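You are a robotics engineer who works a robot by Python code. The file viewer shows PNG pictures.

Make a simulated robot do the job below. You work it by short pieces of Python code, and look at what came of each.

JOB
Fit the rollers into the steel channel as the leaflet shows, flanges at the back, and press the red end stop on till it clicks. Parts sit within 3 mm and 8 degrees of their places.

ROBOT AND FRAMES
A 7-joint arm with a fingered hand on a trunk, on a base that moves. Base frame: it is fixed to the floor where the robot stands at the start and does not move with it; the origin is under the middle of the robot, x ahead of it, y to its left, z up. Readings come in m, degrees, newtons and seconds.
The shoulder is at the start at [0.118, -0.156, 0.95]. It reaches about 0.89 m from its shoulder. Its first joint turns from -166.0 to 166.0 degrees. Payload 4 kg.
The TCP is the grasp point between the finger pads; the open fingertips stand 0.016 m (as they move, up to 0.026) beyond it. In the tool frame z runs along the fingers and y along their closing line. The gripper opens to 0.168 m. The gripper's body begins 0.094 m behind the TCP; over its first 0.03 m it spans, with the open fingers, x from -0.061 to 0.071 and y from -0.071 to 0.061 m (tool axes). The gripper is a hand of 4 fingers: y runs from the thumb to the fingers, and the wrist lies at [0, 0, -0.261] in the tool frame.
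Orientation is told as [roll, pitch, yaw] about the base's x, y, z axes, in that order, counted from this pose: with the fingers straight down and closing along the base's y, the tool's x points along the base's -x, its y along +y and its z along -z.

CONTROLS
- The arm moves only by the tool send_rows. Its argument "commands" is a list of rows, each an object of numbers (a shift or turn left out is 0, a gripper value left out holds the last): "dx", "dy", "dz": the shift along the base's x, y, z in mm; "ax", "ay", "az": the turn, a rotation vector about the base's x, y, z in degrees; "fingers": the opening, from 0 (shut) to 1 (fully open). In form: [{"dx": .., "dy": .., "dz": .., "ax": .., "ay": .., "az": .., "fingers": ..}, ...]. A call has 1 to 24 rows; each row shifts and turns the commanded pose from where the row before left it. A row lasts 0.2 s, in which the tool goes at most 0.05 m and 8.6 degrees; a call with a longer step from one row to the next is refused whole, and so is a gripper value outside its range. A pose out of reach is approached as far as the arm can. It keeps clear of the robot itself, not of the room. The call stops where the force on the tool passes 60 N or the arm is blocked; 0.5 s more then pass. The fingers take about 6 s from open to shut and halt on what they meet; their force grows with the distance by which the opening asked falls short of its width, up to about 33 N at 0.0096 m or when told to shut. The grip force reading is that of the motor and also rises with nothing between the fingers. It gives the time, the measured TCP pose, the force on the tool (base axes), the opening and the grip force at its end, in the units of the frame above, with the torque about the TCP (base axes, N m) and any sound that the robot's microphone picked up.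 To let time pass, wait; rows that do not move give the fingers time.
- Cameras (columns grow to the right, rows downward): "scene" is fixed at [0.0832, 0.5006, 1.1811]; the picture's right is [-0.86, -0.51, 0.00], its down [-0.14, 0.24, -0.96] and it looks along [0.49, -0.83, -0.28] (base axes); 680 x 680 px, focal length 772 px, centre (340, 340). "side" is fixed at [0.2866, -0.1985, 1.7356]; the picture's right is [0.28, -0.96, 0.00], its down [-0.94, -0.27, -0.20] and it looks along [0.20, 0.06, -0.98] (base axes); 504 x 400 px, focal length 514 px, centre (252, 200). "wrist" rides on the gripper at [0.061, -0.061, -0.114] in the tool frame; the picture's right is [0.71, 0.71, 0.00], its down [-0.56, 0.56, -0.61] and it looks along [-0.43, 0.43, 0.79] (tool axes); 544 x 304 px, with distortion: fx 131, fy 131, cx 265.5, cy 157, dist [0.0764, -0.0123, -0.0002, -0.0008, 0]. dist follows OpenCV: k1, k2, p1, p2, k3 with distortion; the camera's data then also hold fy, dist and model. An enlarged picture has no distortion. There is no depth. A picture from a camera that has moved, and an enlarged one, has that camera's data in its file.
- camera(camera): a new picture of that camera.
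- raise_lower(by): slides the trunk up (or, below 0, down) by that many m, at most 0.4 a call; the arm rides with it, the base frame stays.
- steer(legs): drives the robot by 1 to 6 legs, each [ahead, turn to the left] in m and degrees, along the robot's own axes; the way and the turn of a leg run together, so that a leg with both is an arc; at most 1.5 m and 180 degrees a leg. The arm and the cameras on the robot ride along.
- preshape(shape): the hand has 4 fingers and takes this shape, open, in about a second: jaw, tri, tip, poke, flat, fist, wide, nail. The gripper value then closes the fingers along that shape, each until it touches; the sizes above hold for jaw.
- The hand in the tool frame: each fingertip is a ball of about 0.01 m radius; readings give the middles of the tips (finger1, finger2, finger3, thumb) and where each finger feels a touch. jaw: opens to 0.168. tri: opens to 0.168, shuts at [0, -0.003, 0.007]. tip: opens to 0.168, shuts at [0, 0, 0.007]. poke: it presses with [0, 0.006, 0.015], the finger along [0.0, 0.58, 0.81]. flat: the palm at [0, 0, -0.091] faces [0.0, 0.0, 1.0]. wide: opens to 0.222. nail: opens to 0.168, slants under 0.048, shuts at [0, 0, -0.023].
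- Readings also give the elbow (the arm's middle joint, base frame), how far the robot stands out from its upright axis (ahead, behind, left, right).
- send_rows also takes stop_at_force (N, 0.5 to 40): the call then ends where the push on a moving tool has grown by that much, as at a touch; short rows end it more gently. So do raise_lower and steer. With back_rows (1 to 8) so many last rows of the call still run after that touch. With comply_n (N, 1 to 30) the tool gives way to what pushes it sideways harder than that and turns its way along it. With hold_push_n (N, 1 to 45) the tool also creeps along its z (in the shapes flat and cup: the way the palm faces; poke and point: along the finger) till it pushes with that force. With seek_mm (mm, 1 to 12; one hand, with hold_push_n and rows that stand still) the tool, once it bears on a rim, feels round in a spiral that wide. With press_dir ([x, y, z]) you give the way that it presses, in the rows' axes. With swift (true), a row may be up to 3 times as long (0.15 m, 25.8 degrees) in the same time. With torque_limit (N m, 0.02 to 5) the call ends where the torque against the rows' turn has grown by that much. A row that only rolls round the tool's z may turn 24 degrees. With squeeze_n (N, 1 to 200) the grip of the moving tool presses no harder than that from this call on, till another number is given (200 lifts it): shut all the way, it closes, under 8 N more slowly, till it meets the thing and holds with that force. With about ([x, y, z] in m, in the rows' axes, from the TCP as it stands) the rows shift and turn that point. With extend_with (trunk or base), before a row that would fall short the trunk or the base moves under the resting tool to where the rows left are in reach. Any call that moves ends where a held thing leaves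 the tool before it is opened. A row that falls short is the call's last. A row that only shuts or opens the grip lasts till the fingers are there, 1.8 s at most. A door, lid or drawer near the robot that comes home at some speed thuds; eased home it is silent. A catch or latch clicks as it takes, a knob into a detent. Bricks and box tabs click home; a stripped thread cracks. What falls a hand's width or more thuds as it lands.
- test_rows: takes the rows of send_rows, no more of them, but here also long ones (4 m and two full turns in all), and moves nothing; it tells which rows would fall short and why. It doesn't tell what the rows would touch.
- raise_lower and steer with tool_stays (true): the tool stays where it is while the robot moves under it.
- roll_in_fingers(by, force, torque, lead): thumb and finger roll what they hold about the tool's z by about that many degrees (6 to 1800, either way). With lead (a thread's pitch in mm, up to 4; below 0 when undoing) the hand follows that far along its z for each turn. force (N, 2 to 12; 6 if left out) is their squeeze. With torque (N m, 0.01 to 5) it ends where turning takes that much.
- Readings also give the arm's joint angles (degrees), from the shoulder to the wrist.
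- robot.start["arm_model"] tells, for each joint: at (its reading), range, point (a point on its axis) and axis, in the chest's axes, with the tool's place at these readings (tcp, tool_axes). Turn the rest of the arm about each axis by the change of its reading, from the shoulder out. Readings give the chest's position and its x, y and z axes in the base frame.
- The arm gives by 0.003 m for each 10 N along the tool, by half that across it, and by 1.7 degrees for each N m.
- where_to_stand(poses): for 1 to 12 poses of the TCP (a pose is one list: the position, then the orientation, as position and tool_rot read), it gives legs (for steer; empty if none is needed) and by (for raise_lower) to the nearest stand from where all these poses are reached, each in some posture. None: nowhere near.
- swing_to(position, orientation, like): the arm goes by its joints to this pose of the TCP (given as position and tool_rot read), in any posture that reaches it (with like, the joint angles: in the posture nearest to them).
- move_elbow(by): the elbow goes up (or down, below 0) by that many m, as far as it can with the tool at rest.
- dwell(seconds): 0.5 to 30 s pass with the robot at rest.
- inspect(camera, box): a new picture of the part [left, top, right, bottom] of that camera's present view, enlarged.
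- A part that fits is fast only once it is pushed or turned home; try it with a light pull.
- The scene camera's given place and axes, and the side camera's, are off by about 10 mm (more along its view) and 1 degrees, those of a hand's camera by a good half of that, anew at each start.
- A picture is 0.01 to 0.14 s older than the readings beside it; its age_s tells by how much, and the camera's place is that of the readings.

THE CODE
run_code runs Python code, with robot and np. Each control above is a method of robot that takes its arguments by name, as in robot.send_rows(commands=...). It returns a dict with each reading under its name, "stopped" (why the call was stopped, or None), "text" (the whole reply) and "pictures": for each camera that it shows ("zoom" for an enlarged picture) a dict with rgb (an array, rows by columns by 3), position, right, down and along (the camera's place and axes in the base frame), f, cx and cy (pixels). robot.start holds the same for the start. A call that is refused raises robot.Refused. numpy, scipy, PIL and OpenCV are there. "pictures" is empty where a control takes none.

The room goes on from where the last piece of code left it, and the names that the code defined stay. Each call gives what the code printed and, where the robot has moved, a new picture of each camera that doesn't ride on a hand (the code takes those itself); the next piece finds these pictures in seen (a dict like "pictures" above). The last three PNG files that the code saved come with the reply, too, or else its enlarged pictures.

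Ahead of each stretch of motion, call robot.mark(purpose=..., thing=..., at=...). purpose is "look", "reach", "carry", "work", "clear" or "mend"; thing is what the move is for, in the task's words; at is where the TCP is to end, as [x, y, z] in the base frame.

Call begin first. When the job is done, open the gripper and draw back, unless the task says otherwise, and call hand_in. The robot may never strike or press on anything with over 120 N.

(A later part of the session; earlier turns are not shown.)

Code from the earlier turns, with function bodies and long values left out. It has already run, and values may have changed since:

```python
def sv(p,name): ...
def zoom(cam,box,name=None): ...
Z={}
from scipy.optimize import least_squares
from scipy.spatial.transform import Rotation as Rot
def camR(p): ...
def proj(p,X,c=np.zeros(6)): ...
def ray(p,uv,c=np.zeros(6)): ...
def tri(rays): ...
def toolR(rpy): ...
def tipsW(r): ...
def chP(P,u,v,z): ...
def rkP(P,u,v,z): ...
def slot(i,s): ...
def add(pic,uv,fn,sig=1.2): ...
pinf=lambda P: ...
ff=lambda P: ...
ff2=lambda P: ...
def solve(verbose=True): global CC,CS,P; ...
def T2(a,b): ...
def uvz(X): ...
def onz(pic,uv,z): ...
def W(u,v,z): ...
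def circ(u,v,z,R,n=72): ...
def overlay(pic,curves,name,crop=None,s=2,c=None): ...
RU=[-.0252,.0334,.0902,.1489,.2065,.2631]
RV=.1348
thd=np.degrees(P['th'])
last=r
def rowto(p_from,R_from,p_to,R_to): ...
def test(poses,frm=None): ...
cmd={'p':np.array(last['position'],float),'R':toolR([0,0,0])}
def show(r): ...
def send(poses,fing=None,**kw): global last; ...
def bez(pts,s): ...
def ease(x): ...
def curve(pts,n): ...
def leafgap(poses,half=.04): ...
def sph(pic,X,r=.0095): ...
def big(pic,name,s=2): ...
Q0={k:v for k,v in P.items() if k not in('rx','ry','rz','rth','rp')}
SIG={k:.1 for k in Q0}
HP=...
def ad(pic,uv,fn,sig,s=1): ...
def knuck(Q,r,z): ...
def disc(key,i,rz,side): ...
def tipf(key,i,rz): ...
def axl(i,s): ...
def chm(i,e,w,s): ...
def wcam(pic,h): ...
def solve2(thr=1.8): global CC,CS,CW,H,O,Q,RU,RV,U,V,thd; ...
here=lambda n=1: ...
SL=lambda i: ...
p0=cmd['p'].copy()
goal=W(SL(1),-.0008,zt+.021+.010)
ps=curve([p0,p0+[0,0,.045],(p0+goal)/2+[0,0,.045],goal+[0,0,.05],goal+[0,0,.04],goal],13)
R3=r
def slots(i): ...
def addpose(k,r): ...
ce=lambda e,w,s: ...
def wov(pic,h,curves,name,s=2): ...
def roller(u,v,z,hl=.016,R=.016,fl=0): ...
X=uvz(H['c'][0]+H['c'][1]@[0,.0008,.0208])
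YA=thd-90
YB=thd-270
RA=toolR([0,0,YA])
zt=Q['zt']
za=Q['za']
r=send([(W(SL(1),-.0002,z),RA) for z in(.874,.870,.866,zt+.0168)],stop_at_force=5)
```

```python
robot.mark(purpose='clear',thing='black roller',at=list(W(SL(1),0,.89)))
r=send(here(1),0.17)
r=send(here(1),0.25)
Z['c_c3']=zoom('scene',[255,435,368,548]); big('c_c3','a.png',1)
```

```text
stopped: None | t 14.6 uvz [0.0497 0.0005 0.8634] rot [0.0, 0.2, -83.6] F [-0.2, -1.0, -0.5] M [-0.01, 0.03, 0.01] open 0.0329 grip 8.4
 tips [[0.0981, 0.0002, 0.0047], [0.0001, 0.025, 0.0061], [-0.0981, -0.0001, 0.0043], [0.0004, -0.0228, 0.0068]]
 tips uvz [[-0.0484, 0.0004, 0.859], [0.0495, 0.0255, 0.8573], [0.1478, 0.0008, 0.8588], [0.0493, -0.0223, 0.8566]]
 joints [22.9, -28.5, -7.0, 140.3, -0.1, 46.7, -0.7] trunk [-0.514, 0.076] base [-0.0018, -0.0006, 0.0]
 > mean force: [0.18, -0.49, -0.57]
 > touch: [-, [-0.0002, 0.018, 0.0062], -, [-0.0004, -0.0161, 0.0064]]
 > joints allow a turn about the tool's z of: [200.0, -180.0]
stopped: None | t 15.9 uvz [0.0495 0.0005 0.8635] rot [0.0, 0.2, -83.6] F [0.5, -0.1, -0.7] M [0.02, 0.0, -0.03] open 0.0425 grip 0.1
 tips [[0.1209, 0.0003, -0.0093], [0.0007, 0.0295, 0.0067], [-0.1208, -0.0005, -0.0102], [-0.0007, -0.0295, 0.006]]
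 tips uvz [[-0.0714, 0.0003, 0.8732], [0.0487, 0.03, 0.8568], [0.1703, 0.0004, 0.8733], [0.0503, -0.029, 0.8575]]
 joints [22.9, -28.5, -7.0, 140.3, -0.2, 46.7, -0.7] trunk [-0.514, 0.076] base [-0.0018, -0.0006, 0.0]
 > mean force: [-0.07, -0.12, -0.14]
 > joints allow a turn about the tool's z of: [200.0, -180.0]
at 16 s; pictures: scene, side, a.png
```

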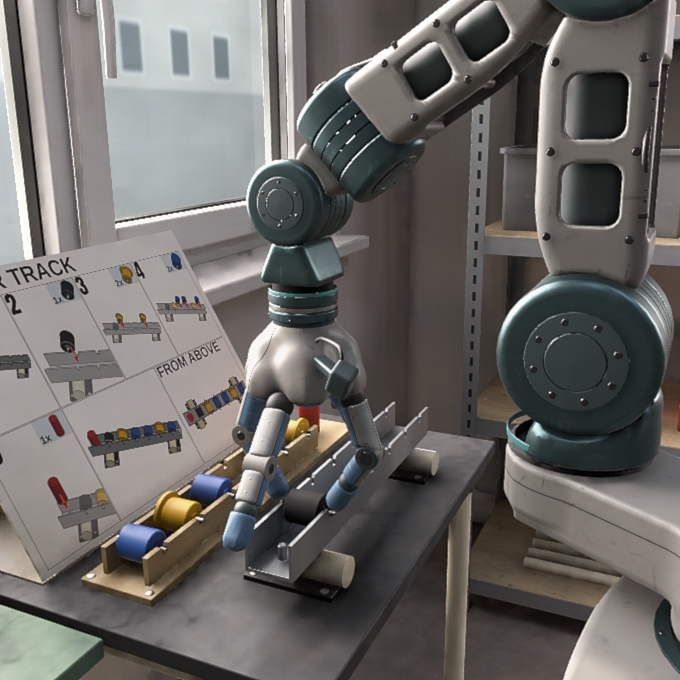

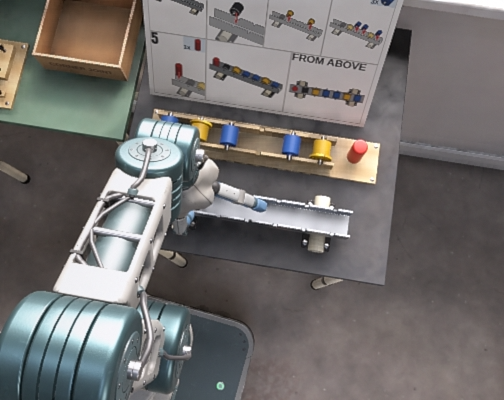

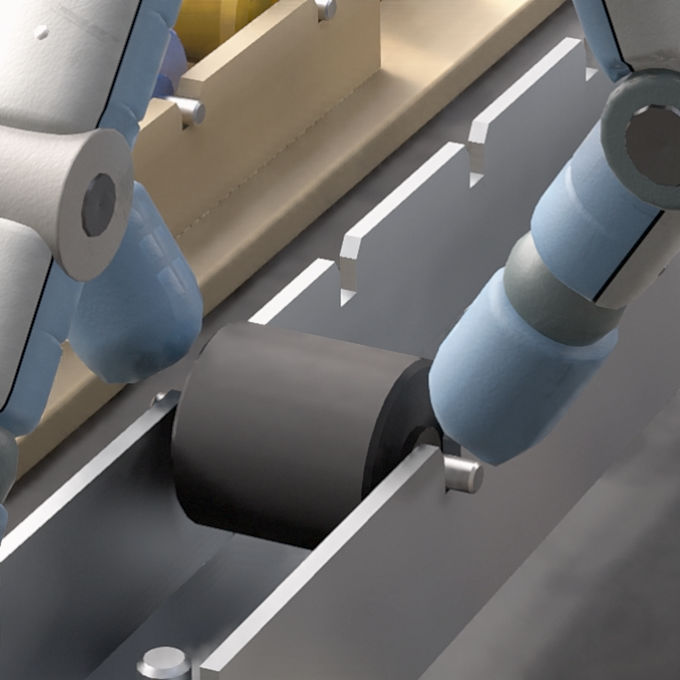

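```python
def arch(p0,goal,top,n):
    a=np.array([p0[0],p0[1],top]); b=np.array([goal[0],goal[1],top])
    return curve([p0,a,a,b,b,goal],n)
ZG=za+.0212
p0=cmd['p'].copy(); goal=W(RU[1],RV,ZG+.008)
ps=arch(p0,goal,.905,13); print(np.array([uvz(p) for p in ps]))
robot.mark(purpose='reach',thing='yellow roller',at=list(W(RU[1],RV,ZG)))
r=send([(p,RA) for p in ps])
Z['c_d1']=zoom('scene',[125,450,238,563]); overlay('c_d1',[sph('c_d1',x) for x in tipsW(r)],'a.png',s=1)
Z['w_d1']=zoom('wrist',[200,70,390,180]); wov('w_d1',(cmd['p'],cmd['R']),roller(RU[1],RV,za,fl=1)+roller(RU[0],RV,za),'b.png')
```

```text
[[ 0.0498 -0.0002  0.866 ]
 [ 0.0497  0.0002  0.8755]
 [ 0.0491  0.0053  0.8888]
 [ 0.0473  0.0211  0.8975]
 [ 0.0448  0.0419  0.901 ]
 [ 0.0421  0.0646  0.9017]
 [ 0.0394  0.0877  0.9001]
 [ 0.0368  0.1098  0.8951]
 [ 0.0347  0.1272  0.8836]
 [ 0.0339  0.1339  0.8667]
 [ 0.0338  0.135   0.8522]
 [ 0.0338  0.1351  0.8427]
 [ 0.0338  0.1351  0.8392]]
stopped: None | t 18.9 uvz [0.0309 0.1341 0.8386] rot [0.0, 0.2, -83.6] F [-0.5, -0.3, 0.2] M [0.01, 0.01, 0.02] open 0.0432 grip 0.1
 tips [[0.1243, 0.0002, -0.0115], [0.0007, 0.0295, 0.0067], [-0.1236, -0.0003, -0.0128], [-0.0007, -0.0295, 0.006]]
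 tips uvz [[-0.0934, 0.1338, 0.8505], [0.0301, 0.1636, 0.8319], [0.1545, 0.1342, 0.851], [0.0317, 0.1046, 0.8326]]
 joints [16.2, -21.9, 20.3, 111.2, -0.2, 48.5, -0.5] trunk [-0.514, 0.076] base [-0.0018, -0.0006, 0.0]
 > joints allow a turn about the tool's z of: [190.0, -180.0]
at 19 s; pictures: scene, side, a.png, b.png
```

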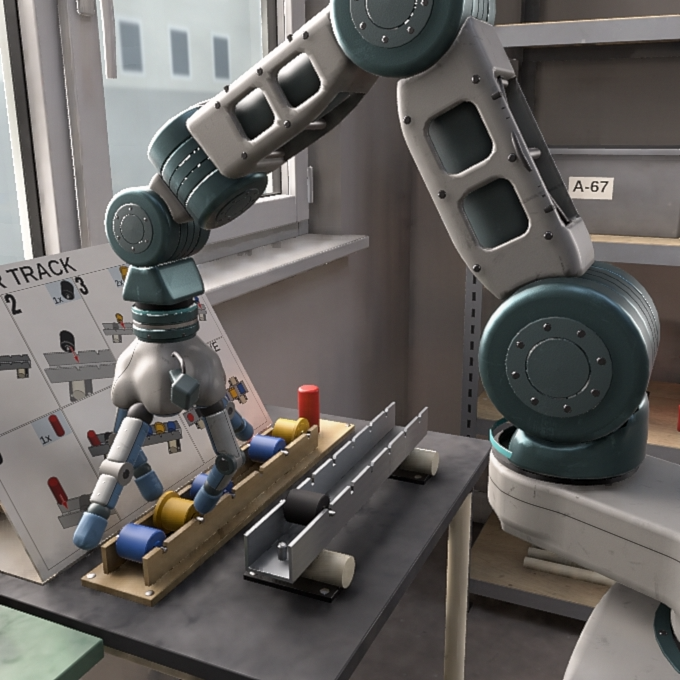

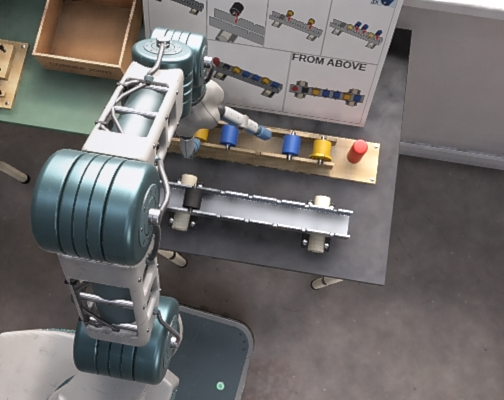

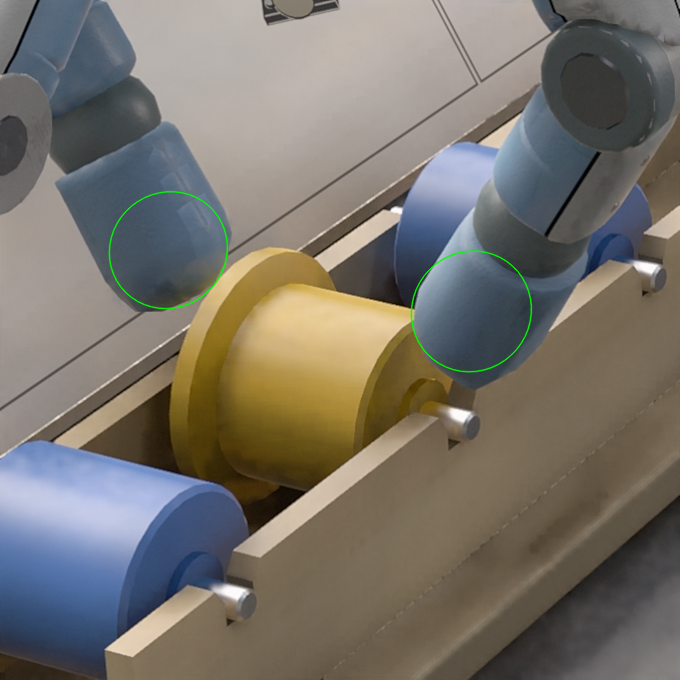

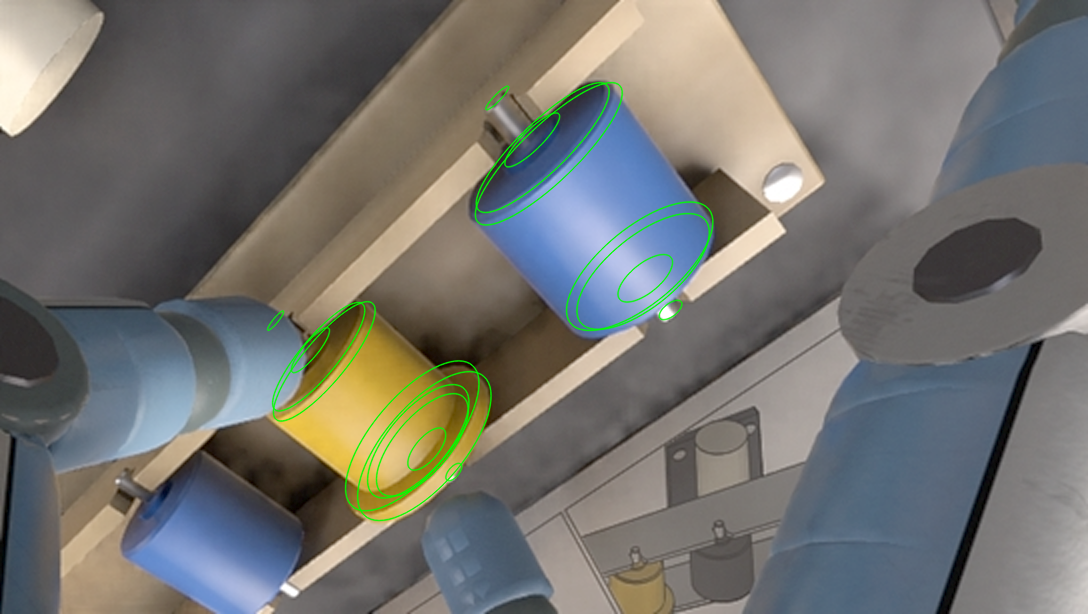

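```python
def loc(pic,pts,r=None,s=2):
    r=r or last; p0=np.array(r['position'],float); Rr=toolR(r['tool_rot'])
    def h(x): return (p0+x[:3],Rot.from_rotvec(x[3:]).as_matrix()@Rr)
    def res(x): return np.r_[(proj(wcam(pic,h(x)),np.array([X for uv,X in pts]),CW)-np.array([uv for uv,X in pts])/s).ravel(),x[:3]/[.002,.002,.001],x[3:]/.003]
    so=least_squares(res,np.zeros(6),x_scale=.001); hh=h(so.x)
    print('seen',uvz(hh[0]),'read',uvz(p0),'cmd',uvz(cmd['p']),'drot',np.degrees(so.x[3:]),'res',so.fun[:-6].round(1)); return hh
QP=lambda k:np.array([Q[k+c] for c in 'xyz'])
AX=lambda i,s:axl(i,s)(Q,H)
hh=loc('w_d1',[((668,314),AX(0,1)),((499,102),AX(0,-1)),((783,183),QP('rs2')),((124,480),AX(2,-1)),((297,594),AX(2,1))])
```

```text
seen [0.0332 0.1343 0.839 ] read [0.0309 0.1341 0.8386] cmd [0.0338 0.1351 0.8392] drot [ 0.1806 -0.0079 -0.076 ] res [ 0.2  0.1 -0.9  1.5  1.6 -0.2 -0.6 -0.8 -0.4 -0.9]
at 19 s; pictures: none, as the robot has not moved
```

```python
cmd['p']=W(.0330,.1344,.8391)
r=send([(W(RU[1],RV,z),RA) for z in(ZG+.004,ZG)],stop_at_force=6)
r=send(here(1),0.0,squeeze_n=8)
if not r['stopped'] and .029<r['opening']<.036:
    robot.mark(purpose='carry',thing='yellow roller',at=list(W(SL(2),0,.8625)))
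    p0=cmd['p'].copy(); goal=W(SL(2),-.0003,zt+.021+.012)
    ps=arch(p0,goal,.925,16); print(np.array([uvz(p) for p in ps]))
    r=send([(p,RA) for p in ps])
    Z['c_e1']=zoom('scene',[275,410,388,523]); overlay('c_e1',roller(*uvz(cmd['p']-[0,0,.0212]),fl=1)+slots(2),'a.png',s=2)
    Z['w_e1']=zoom('wrist',[200,70,390,180]); wov('w_e1',(cmd['p'],cmd['R']),roller(*uvz(cmd['p']-[0,0,.0212]),fl=1)+slots(3)+slots(1),'b.png')
```

```text
stopped: None | t 19.7 uvz [0.0324 0.1372 0.8305] rot [0.0, 0.2, -83.6] F [-1.3, -0.3, -0.3] M [0.01, 0.01, 0.04] open 0.0432 grip 0.1
 tips [[0.1243, 0.0002, -0.0115], [0.0007, 0.0295, 0.0067], [-0.1236, -0.0003, -0.0128], [-0.0007, -0.0295, 0.006]]
 tips uvz [[-0.0918, 0.137, 0.8424], [0.0316, 0.1667, 0.8238], [0.1561, 0.1373, 0.8429], [0.0332, 0.1077, 0.8245]]
 joints [16.2, -21.7, 21.6, 111.1, -0.2, 47.3, -0.7] trunk [-0.514, 0.076] base [-0.0018, -0.0006, 0.0]
 > joints allow a turn about the tool's z of: [190.0, -180.0]
stopped: None | t 20.8 uvz [0.0326 0.137  0.8305] rot [0.0, 0.2, -83.6] F [-0.9, -0.5, 0.1] M [0.0, 0.03, 0.0] open 0.0355 grip 7.9
 tips [[0.1171, 0.0007, -0.0055], [-0.0001, 0.0244, 0.0062], [-0.1167, 0.0001, -0.0059], [0.0005, -0.0257, 0.0049]]
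 tips uvz [[-0.0845, 0.1373, 0.8364], [0.0326, 0.1614, 0.8243], [0.1493, 0.1375, 0.836], [0.0322, 0.1113, 0.8256]]
 joints [16.2, -21.8, 21.6, 111.2, -0.2, 47.2, -0.7] trunk [-0.514, 0.076] base [-0.0018, -0.0006, 0.0]
 > mean force: [0.03, 0.07, 0.14]
 > touch: [-, [-0.0007, 0.0231, 0.0151], -, [-0.001, -0.026, 0.0151]]
 > joints allow a turn about the tool's z of: [190.0, -180.0]
[[ 0.0338  0.1351  0.8339]
 [ 0.0338  0.1351  0.8416]
 [ 0.0339  0.1349  0.8535]
 [ 0.0343  0.134   0.8688]
 [ 0.036   0.1305  0.8866]
 [ 0.0409  0.1204  0.9033]
 [ 0.0492  0.1034  0.9138]
 [ 0.0588  0.0838  0.9189]
 [ 0.0686  0.0637  0.9208]
 [ 0.0781  0.0441  0.9205]
 [ 0.087   0.026   0.9181]
 [ 0.0945  0.0106  0.9121]
 [ 0.0988  0.0017  0.9007]
 [ 0.0997 -0.0001  0.8891]
 [ 0.0998 -0.0003  0.8814]
 [ 0.0998 -0.0003  0.8787]]
stopped: None | t 24.4 uvz [0.1007 0.     0.8784] rot [0.0, 0.2, -83.6] F [-1.0, 0.1, -0.8] M [-0.01, 0.01, 0.03] open 0.0356 grip 8.5
 tips [[0.0968, 0.0005, 0.0052], [0.0, 0.0239, 0.0042], [-0.0985, -0.0003, 0.0051], [-0.0001, -0.0249, 0.005]]
 tips uvz [[0.0039, 0.0002, 0.8735], [0.1006, 0.0239, 0.8742], [0.1992, 0.0001, 0.873], [0.1009, -0.0249, 0.8734]]
 joints [29.1, -26.5, -6.5, 136.2, -0.2, 50.4, -8.9] trunk [-0.514, 0.076] base [-0.0018, -0.0006, 0.0]
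 > touch: [-, [0.0004, 0.0158, 0.0062], -, [-0.0002, -0.0173, 0.0055]]
 > joints allow a turn about the tool's z of: [200.0, -170.0]
at 24 s; pictures: scene, side, a.png, b.png
```

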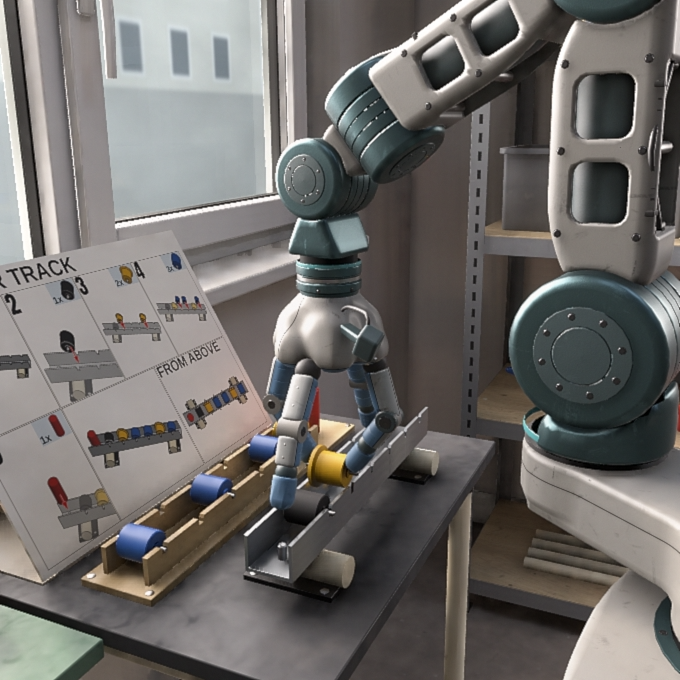

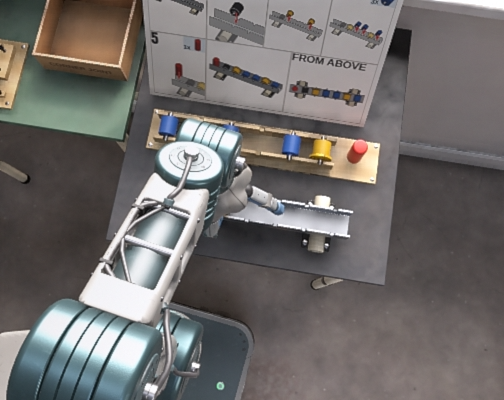

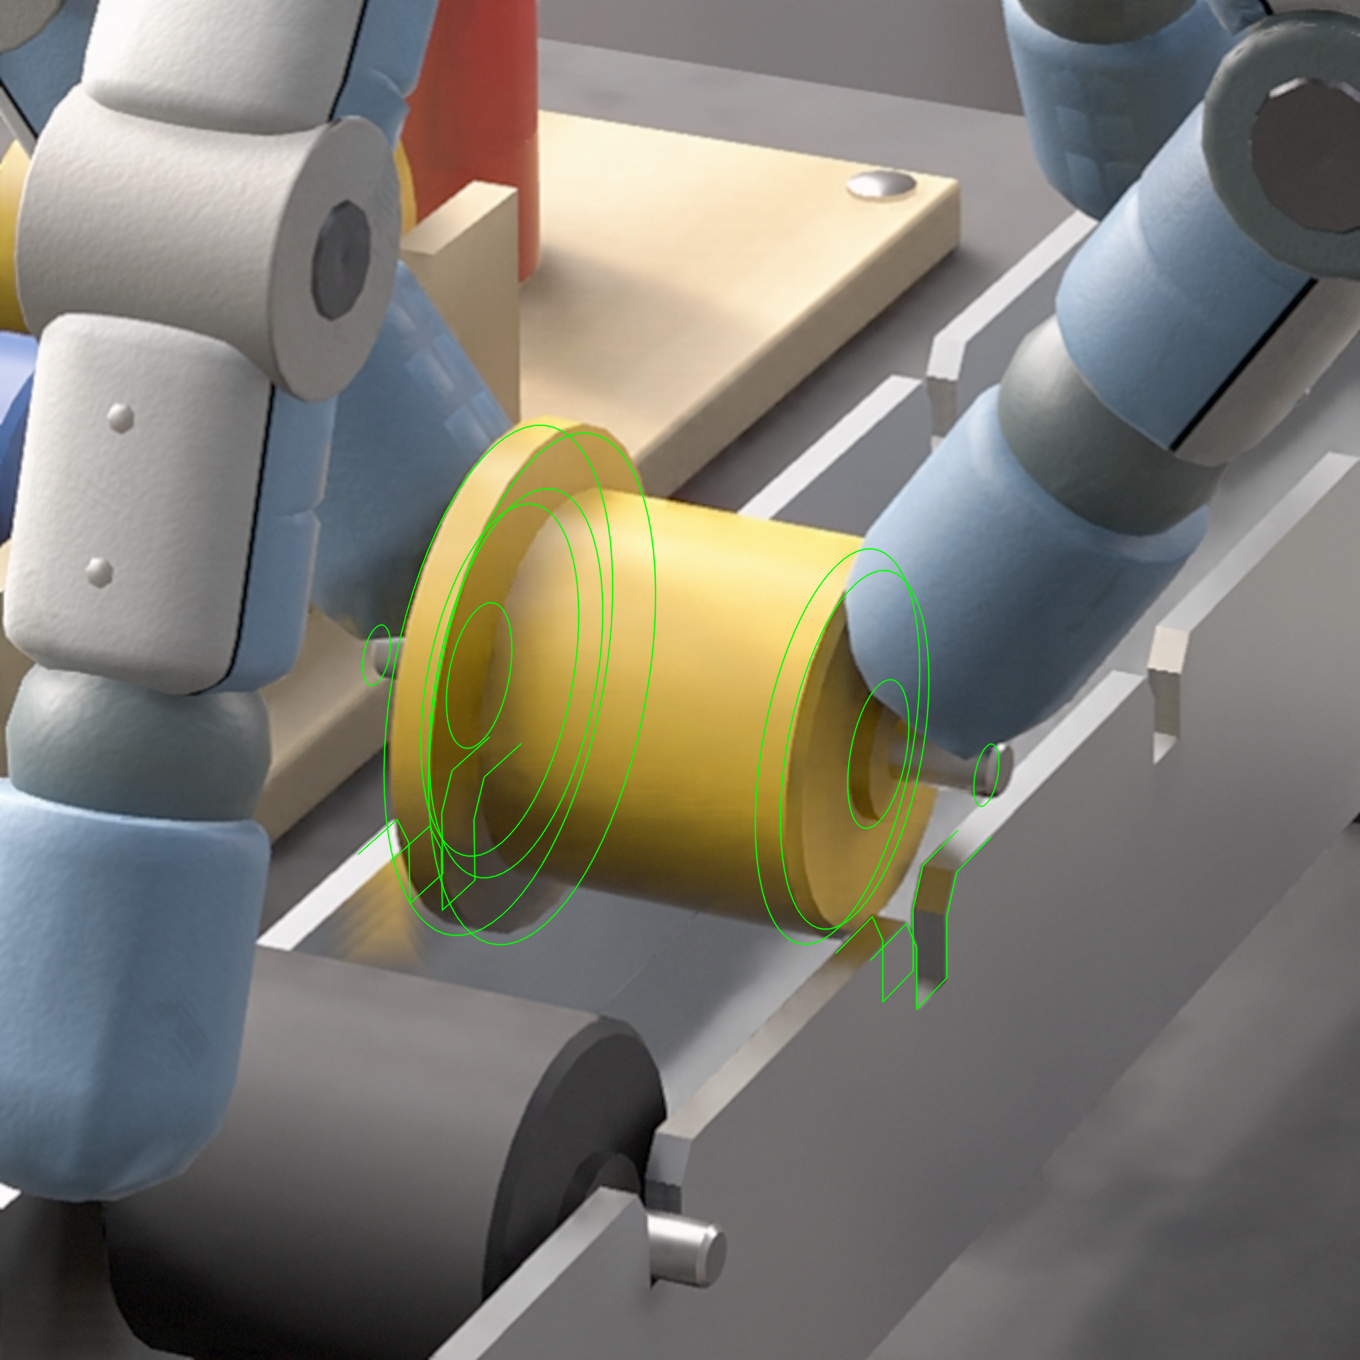

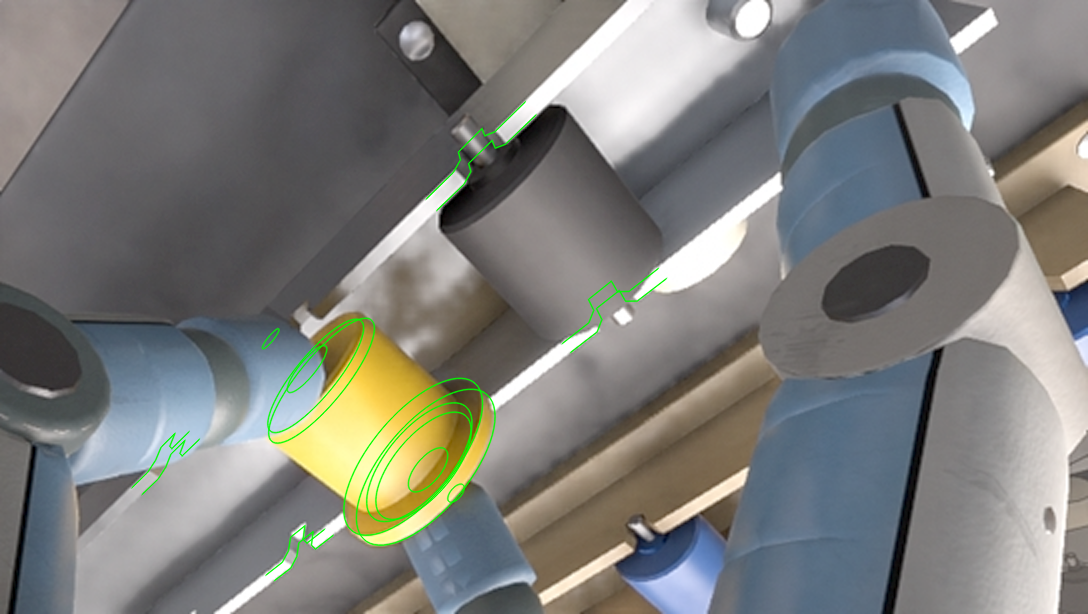

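```python
r=send([(W(SL(2)-.0003,.0005,z),RA) for z in(.875,.8705,.866,zt+.0162)],stop_at_force=5)
Z['c_e2']=zoom('scene',[275,420,388,533]); big('c_e2','a.png',1)
```

```text
stopped: None | t 25.7 uvz [0.1006 0.0012 0.8627] rot [0.0, 0.2, -83.6] F [-0.8, 0.2, -0.3] M [0.0, 0.0, -0.02] open 0.0356 grip 8.2
 tips [[0.0968, 0.0005, 0.0052], [0.0, 0.0239, 0.0042], [-0.0985, -0.0003, 0.0051], [-0.0001, -0.0249, 0.005]]
 tips uvz [[0.0037, 0.0013, 0.8578], [0.1005, 0.0251, 0.8585], [0.199, 0.0012, 0.8573], [0.1007, -0.0237, 0.8577]]
 joints [29.0, -26.3, -4.1, 137.4, -0.2, 46.7, -8.9] trunk [-0.514, 0.076] base [-0.0018, -0.0006, 0.0]
 > touch: [-, [-0.0005, 0.0158, 0.0062], -, [0.0, -0.0178, 0.0059]]
 > joints allow a turn about the tool's z of: [200.0, -170.0]
at 26 s; pictures: scene, side, a.png
```

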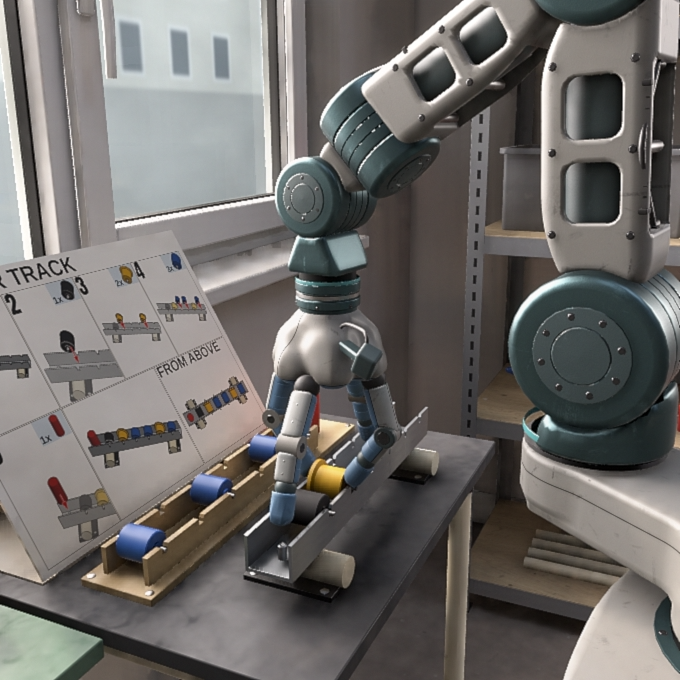

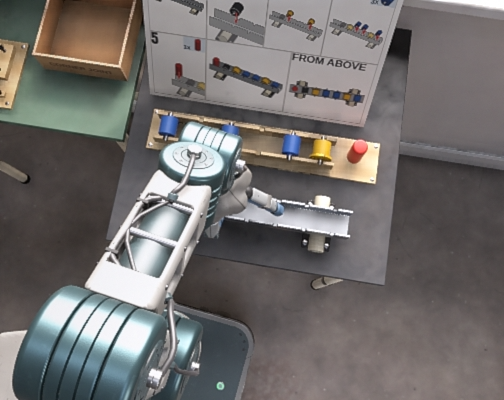

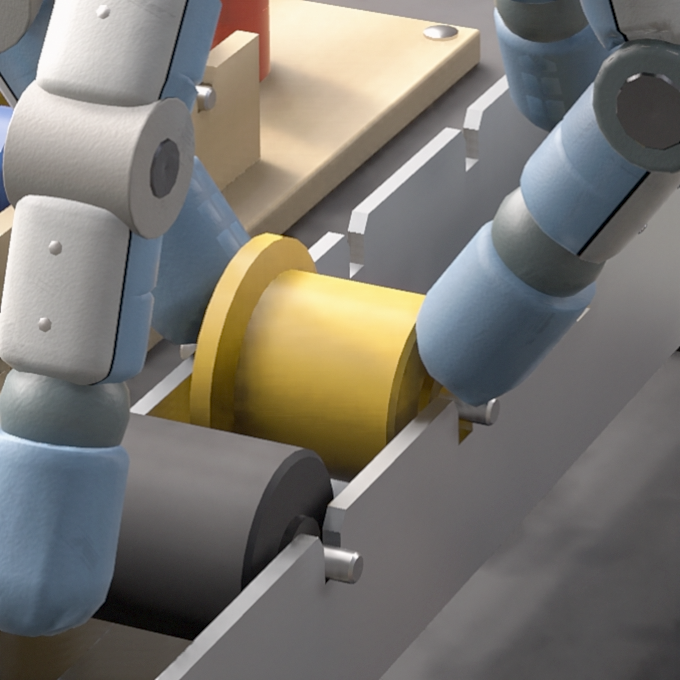

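```python
robot.mark(purpose='clear',thing='yellow roller',at=list(W(SL(2),0,.89)))
r=send(here(1),0.25)
p0=cmd['p'].copy(); goal=W(RU[5],RV,ZG+.008)
ps=arch(p0,goal,.915,15); print(np.array([uvz(p) for p in ps]))
robot.mark(purpose='reach',thing='second yellow roller',at=list(W(RU[5],RV,ZG)))
r=send([(p,RA) for p in ps])
Z['c_f1']=zoom('scene',[235,365,400,530]); big('c_f1','a.png',2)
Z['w_f1']=zoom('wrist',[200,70,390,180]); wov('w_f1',(cmd['p'],cmd['R']),roller(RU[5],RV,za,fl=-1)+roller(RU[4],RV,za),'b.png')
```

```text
stopped: None | t 26.8 uvz [0.1007 0.0011 0.8626] rot [0.0, 0.2, -83.6] F [0.7, 0.3, 0.0] M [-0.01, 0.0, 0.03] open 0.0413 grip 0.0
 tips [[0.1112, -0.0003, -0.0024], [0.0003, 0.0298, 0.0054], [-0.1142, 0.0, -0.0038], [0.0001, -0.029, 0.0062]]
 tips uvz [[-0.0105, 0.0005, 0.8654], [0.1002, 0.0309, 0.8572], [0.2149, 0.0016, 0.866], [0.1006, -0.0279, 0.8564]]
 joints [29.0, -26.3, -4.1, 137.4, -0.2, 46.7, -8.9] trunk [-0.514, 0.076] base [-0.0018, -0.0006, 0.0]
 > mean force: [-0.11, -0.24, -0.13]
 > joints allow a turn about the tool's z of: [200.0, -170.0]
[[0.0995 0.0005 0.8656]
 [0.0998 0.0008 0.8759]
 [0.1035 0.0038 0.8909]
 [0.1165 0.0144 0.9023]
 [0.1346 0.0292 0.9078]
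 [0.1552 0.046  0.9104]
 [0.177  0.0639 0.911 ]
 [0.1992 0.082  0.91  ]
 [0.2209 0.0998 0.907 ]
 [0.2409 0.1161 0.9005]
 [0.2565 0.1288 0.8876]
 [0.2629 0.1341 0.8691]
 [0.264  0.135  0.8532]
 [0.2641 0.1351 0.8429]
 [0.2641 0.1351 0.8392]]
stopped: None | t 30.3 uvz [0.2633 0.1359 0.8409] rot [0.0, 0.2, -83.6] F [-0.7, 0.8, 0.6] M [-0.02, 0.01, -0.01] open 0.0429 grip 0.0
 tips [[0.1242, -0.0008, -0.0118], [0.0, 0.0297, 0.0058], [-0.124, 0.0, -0.0123], [-0.0002, -0.0304, 0.007]]
 tips uvz [[0.1392, 0.1346, 0.8531], [0.2632, 0.1656, 0.8351], [0.3874, 0.1363, 0.8528], [0.2636, 0.1055, 0.8339]]
 joints [33.7, -13.8, 33.7, 89.5, -0.2, 56.9, -26.1] trunk [-0.514, 0.076] base [-0.0018, -0.0006, 0.0]
 > joints allow a turn about the tool's z of: [210.0, -150.0]
at 30 s; pictures: scene, side, a.png, b.png
```

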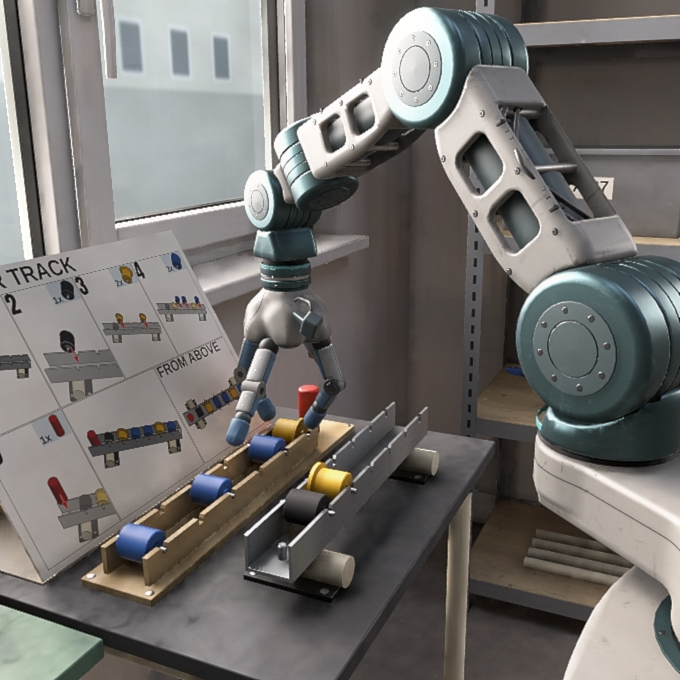

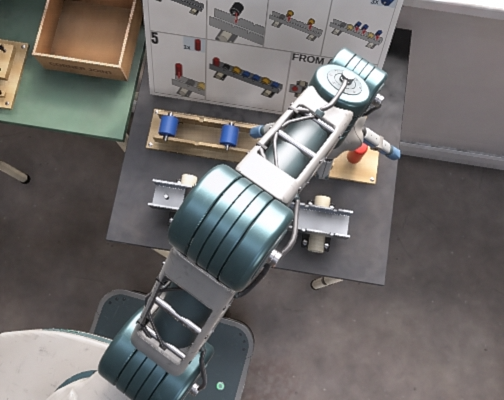

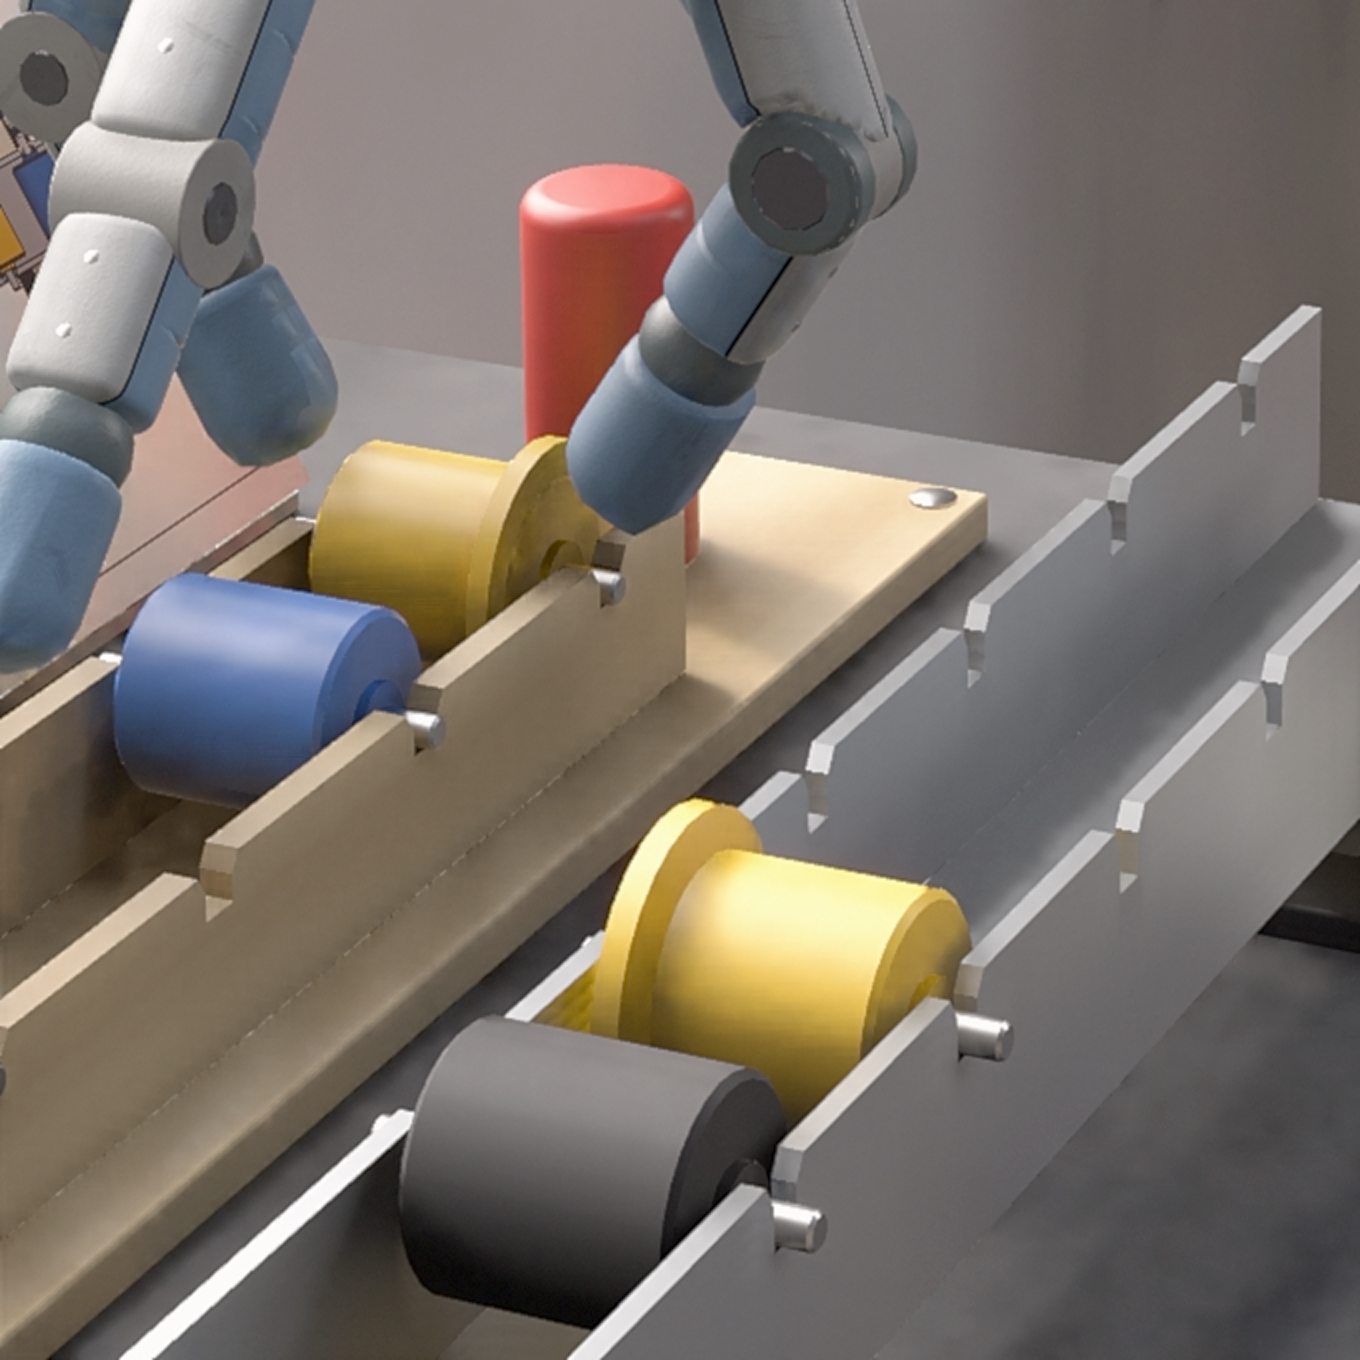

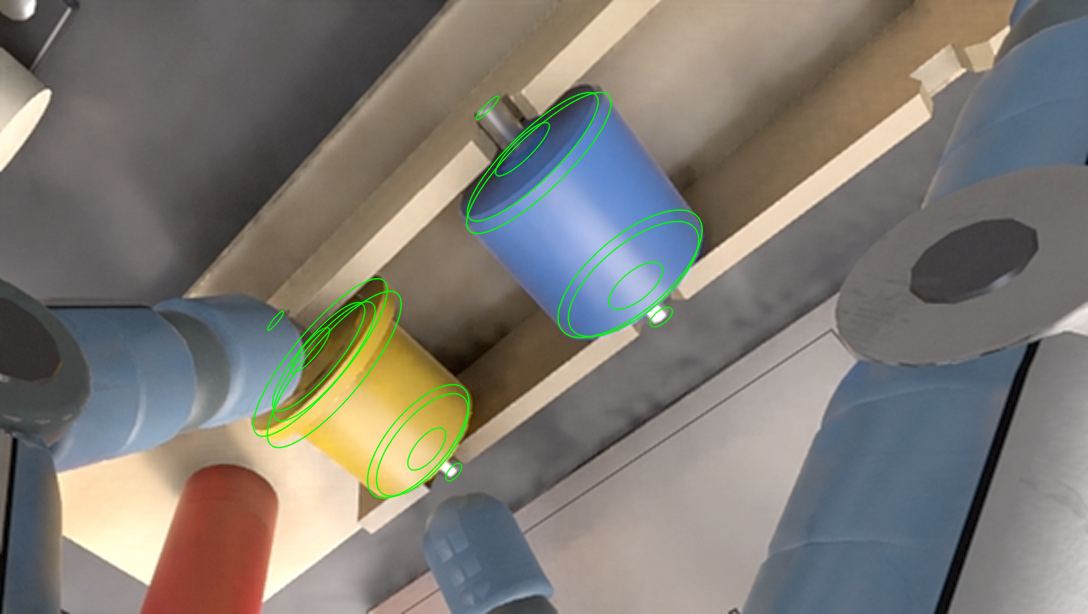

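```python
hh=loc('w_f1',[((659,317),AX(4,1)),((488,108),AX(4,-1)),((452,471),AX(5,1))])
cmd['p']=(hh[0]+cmd['p'])/2
r=send([(W(RU[5],RV,z),RA) for z in(ZG+.004,ZG)],stop_at_force=6)
r=send(here(1),0.0,squeeze_n=8)
if not r['stopped'] and .029<r['opening']<.037:
    robot.mark(purpose='carry',thing='second yellow roller',at=list(W(SL(5),0,.8625)))
    p0=cmd['p'].copy()
    r=send([(p0+[0,0,d],RA) for d in(.004,.014,.03,.046,.058)])
    if not r['stopped']:
        p0=cmd['p'].copy(); goal=W(SL(5),0,.894)
        ps=curve([p0,p0+[0,0,.025],goal+[0,0,.03],goal+[0,0,.02],goal],24)
        w=np.r_[.45,.8,np.ones(20),.75,.35]; ang=np.cumsum(w)/w.sum()*180
        poses=[(p,toolR([0,0,YA-a])) for p,a in zip(ps,ang)]; print(leafgap(poses),np.diff(ang).max())
        r=send(poses)
        Z['c_g1']=zoom('scene',[320,350,450,480]); overlay('c_g1',roller(*uvz(cmd['p']-[0,0,.0212]),fl=1)+slots(5),'a.png',s=2)
        Z['w_g1']=zoom('wrist',[200,70,390,180]); wov('w_g1',(cmd['p'],cmd['R']),roller(*uvz(cmd['p']-[0,0,.0212]),fl=1)+slots(4)+slots(6)+slots(5),'b.png')
```

```text
seen [0.264  0.1349 0.8401] read [0.2633 0.1359 0.8409] cmd [0.2641 0.1351 0.8392] drot [-0.0134  0.0215  0.028 ] res [-0.2 -0.4 -0.   0.5  0.1 -0.4]
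stopped: None | t 31.1 uvz [0.2636 0.1372 0.8309] rot [0.0, 0.2, -83.6] F [-0.3, -0.6, 0.6] M [0.01, -0.01, -0.01] open 0.0429 grip 0.1
 tips [[0.1242, -0.0008, -0.0118], [0.0, 0.0297, 0.0058], [-0.124, 0.0, -0.0123], [-0.0002, -0.0304, 0.007]]
 tips uvz [[0.1394, 0.1359, 0.8431], [0.2635, 0.1669, 0.8251], [0.3876, 0.1376, 0.8428], [0.2639, 0.1068, 0.8239]]
 joints [33.6, -13.7, 34.7, 89.9, -0.2, 55.5, -26.1] trunk [-0.514, 0.076] base [-0.0018, -0.0006, 0.0]
 > joints allow a turn about the tool's z of: [210.0, -150.0]
stopped: None | t 32.4 uvz [0.2634 0.1367 0.831 ] rot [0.1, 0.2, -83.6] F [-0.9, 0.5, -0.6] M [-0.01, -0.07, 0.02] open 0.0349 grip 7.1
 tips [[0.1116, -0.0001, -0.0029], [0.0008, 0.0245, 0.0063], [-0.1119, 0.0003, -0.0032], [0.0001, -0.0257, 0.0062]]
 tips uvz [[0.1518, 0.1362, 0.8343], [0.2625, 0.1612, 0.8247], [0.3753, 0.1374, 0.8338], [0.2634, 0.111, 0.8248]]
 joints [33.7, -13.8, 34.6, 90.0, -0.2, 55.4, -26.1] trunk [-0.514, 0.076] base [-0.0018, -0.0006, 0.0]
 > mean force: [-0.63, -0.15, 0.37]
 > touch: [-, [0.0001, 0.0235, 0.0146], -, [0.0017, -0.0253, 0.0153]]
 > joints allow a turn about the tool's z of: [210.0, -150.0]
stopped: None | t 33.8 uvz [0.2645 0.1351 0.8888] rot [0.1, 0.2, -83.6] F [0.1, 0.3, -0.4] M [-0.02, 0.03, 0.01] open 0.035 grip 7.5
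 tips [[0.0969, -0.0002, 0.0048], [0.0004, 0.0238, 0.0062], [-0.1088, -0.0004, 0.0002], [0.0001, -0.0244, 0.006]]
 tips uvz [[0.1676, 0.1346, 0.8843], [0.264, 0.159, 0.8826], [0.3733, 0.1351, 0.8882], [0.2644, 0.1108, 0.8828]]
 joints [33.2, -13.0, 29.3, 86.4, -0.3, 64.3, -26.4] trunk [-0.514, 0.076] base [-0.0018, -0.0006, 0.0]
 > touch: [-, [-0.0003, 0.016, 0.0068], -, [-0.0002, -0.0176, 0.0069]]
 > joints allow a turn about the tool's z of: [210.0, -150.0]
0.053659247295150175 8.053691275167807
stopped: None | t 39.0 uvz [0.25   0.0001 0.8943] rot [0.0, 0.0, 96.3] F [-0.3, -0.3, -0.6] M [0.04, -0.01, -0.02] open 0.035 grip 7.9
 tips [[0.0969, -0.0002, 0.0048], [0.0004, 0.0238, 0.0062], [-0.1088, -0.0004, 0.0002], [0.0001, -0.0244, 0.006]]
 tips uvz [[0.3469, 0.0005, 0.8895], [0.2505, -0.0237, 0.8881], [0.1412, 0.0003, 0.8941], [0.2501, 0.0245, 0.8883]]
 joints [14.6, 23.9, 5.9, 118.7, -0.1, 55.5, 135.3] trunk [-0.514, 0.076] base [-0.0018, -0.0006, 0.0]
 > touch: [-, [0.0002, 0.0168, 0.0059], -, [-0.0002, -0.0181, 0.0056]]
 > joints allow a turn about the tool's z of: [40.0, -330.0]
at 39 s; pictures: scene, side, a.png, b.png
```

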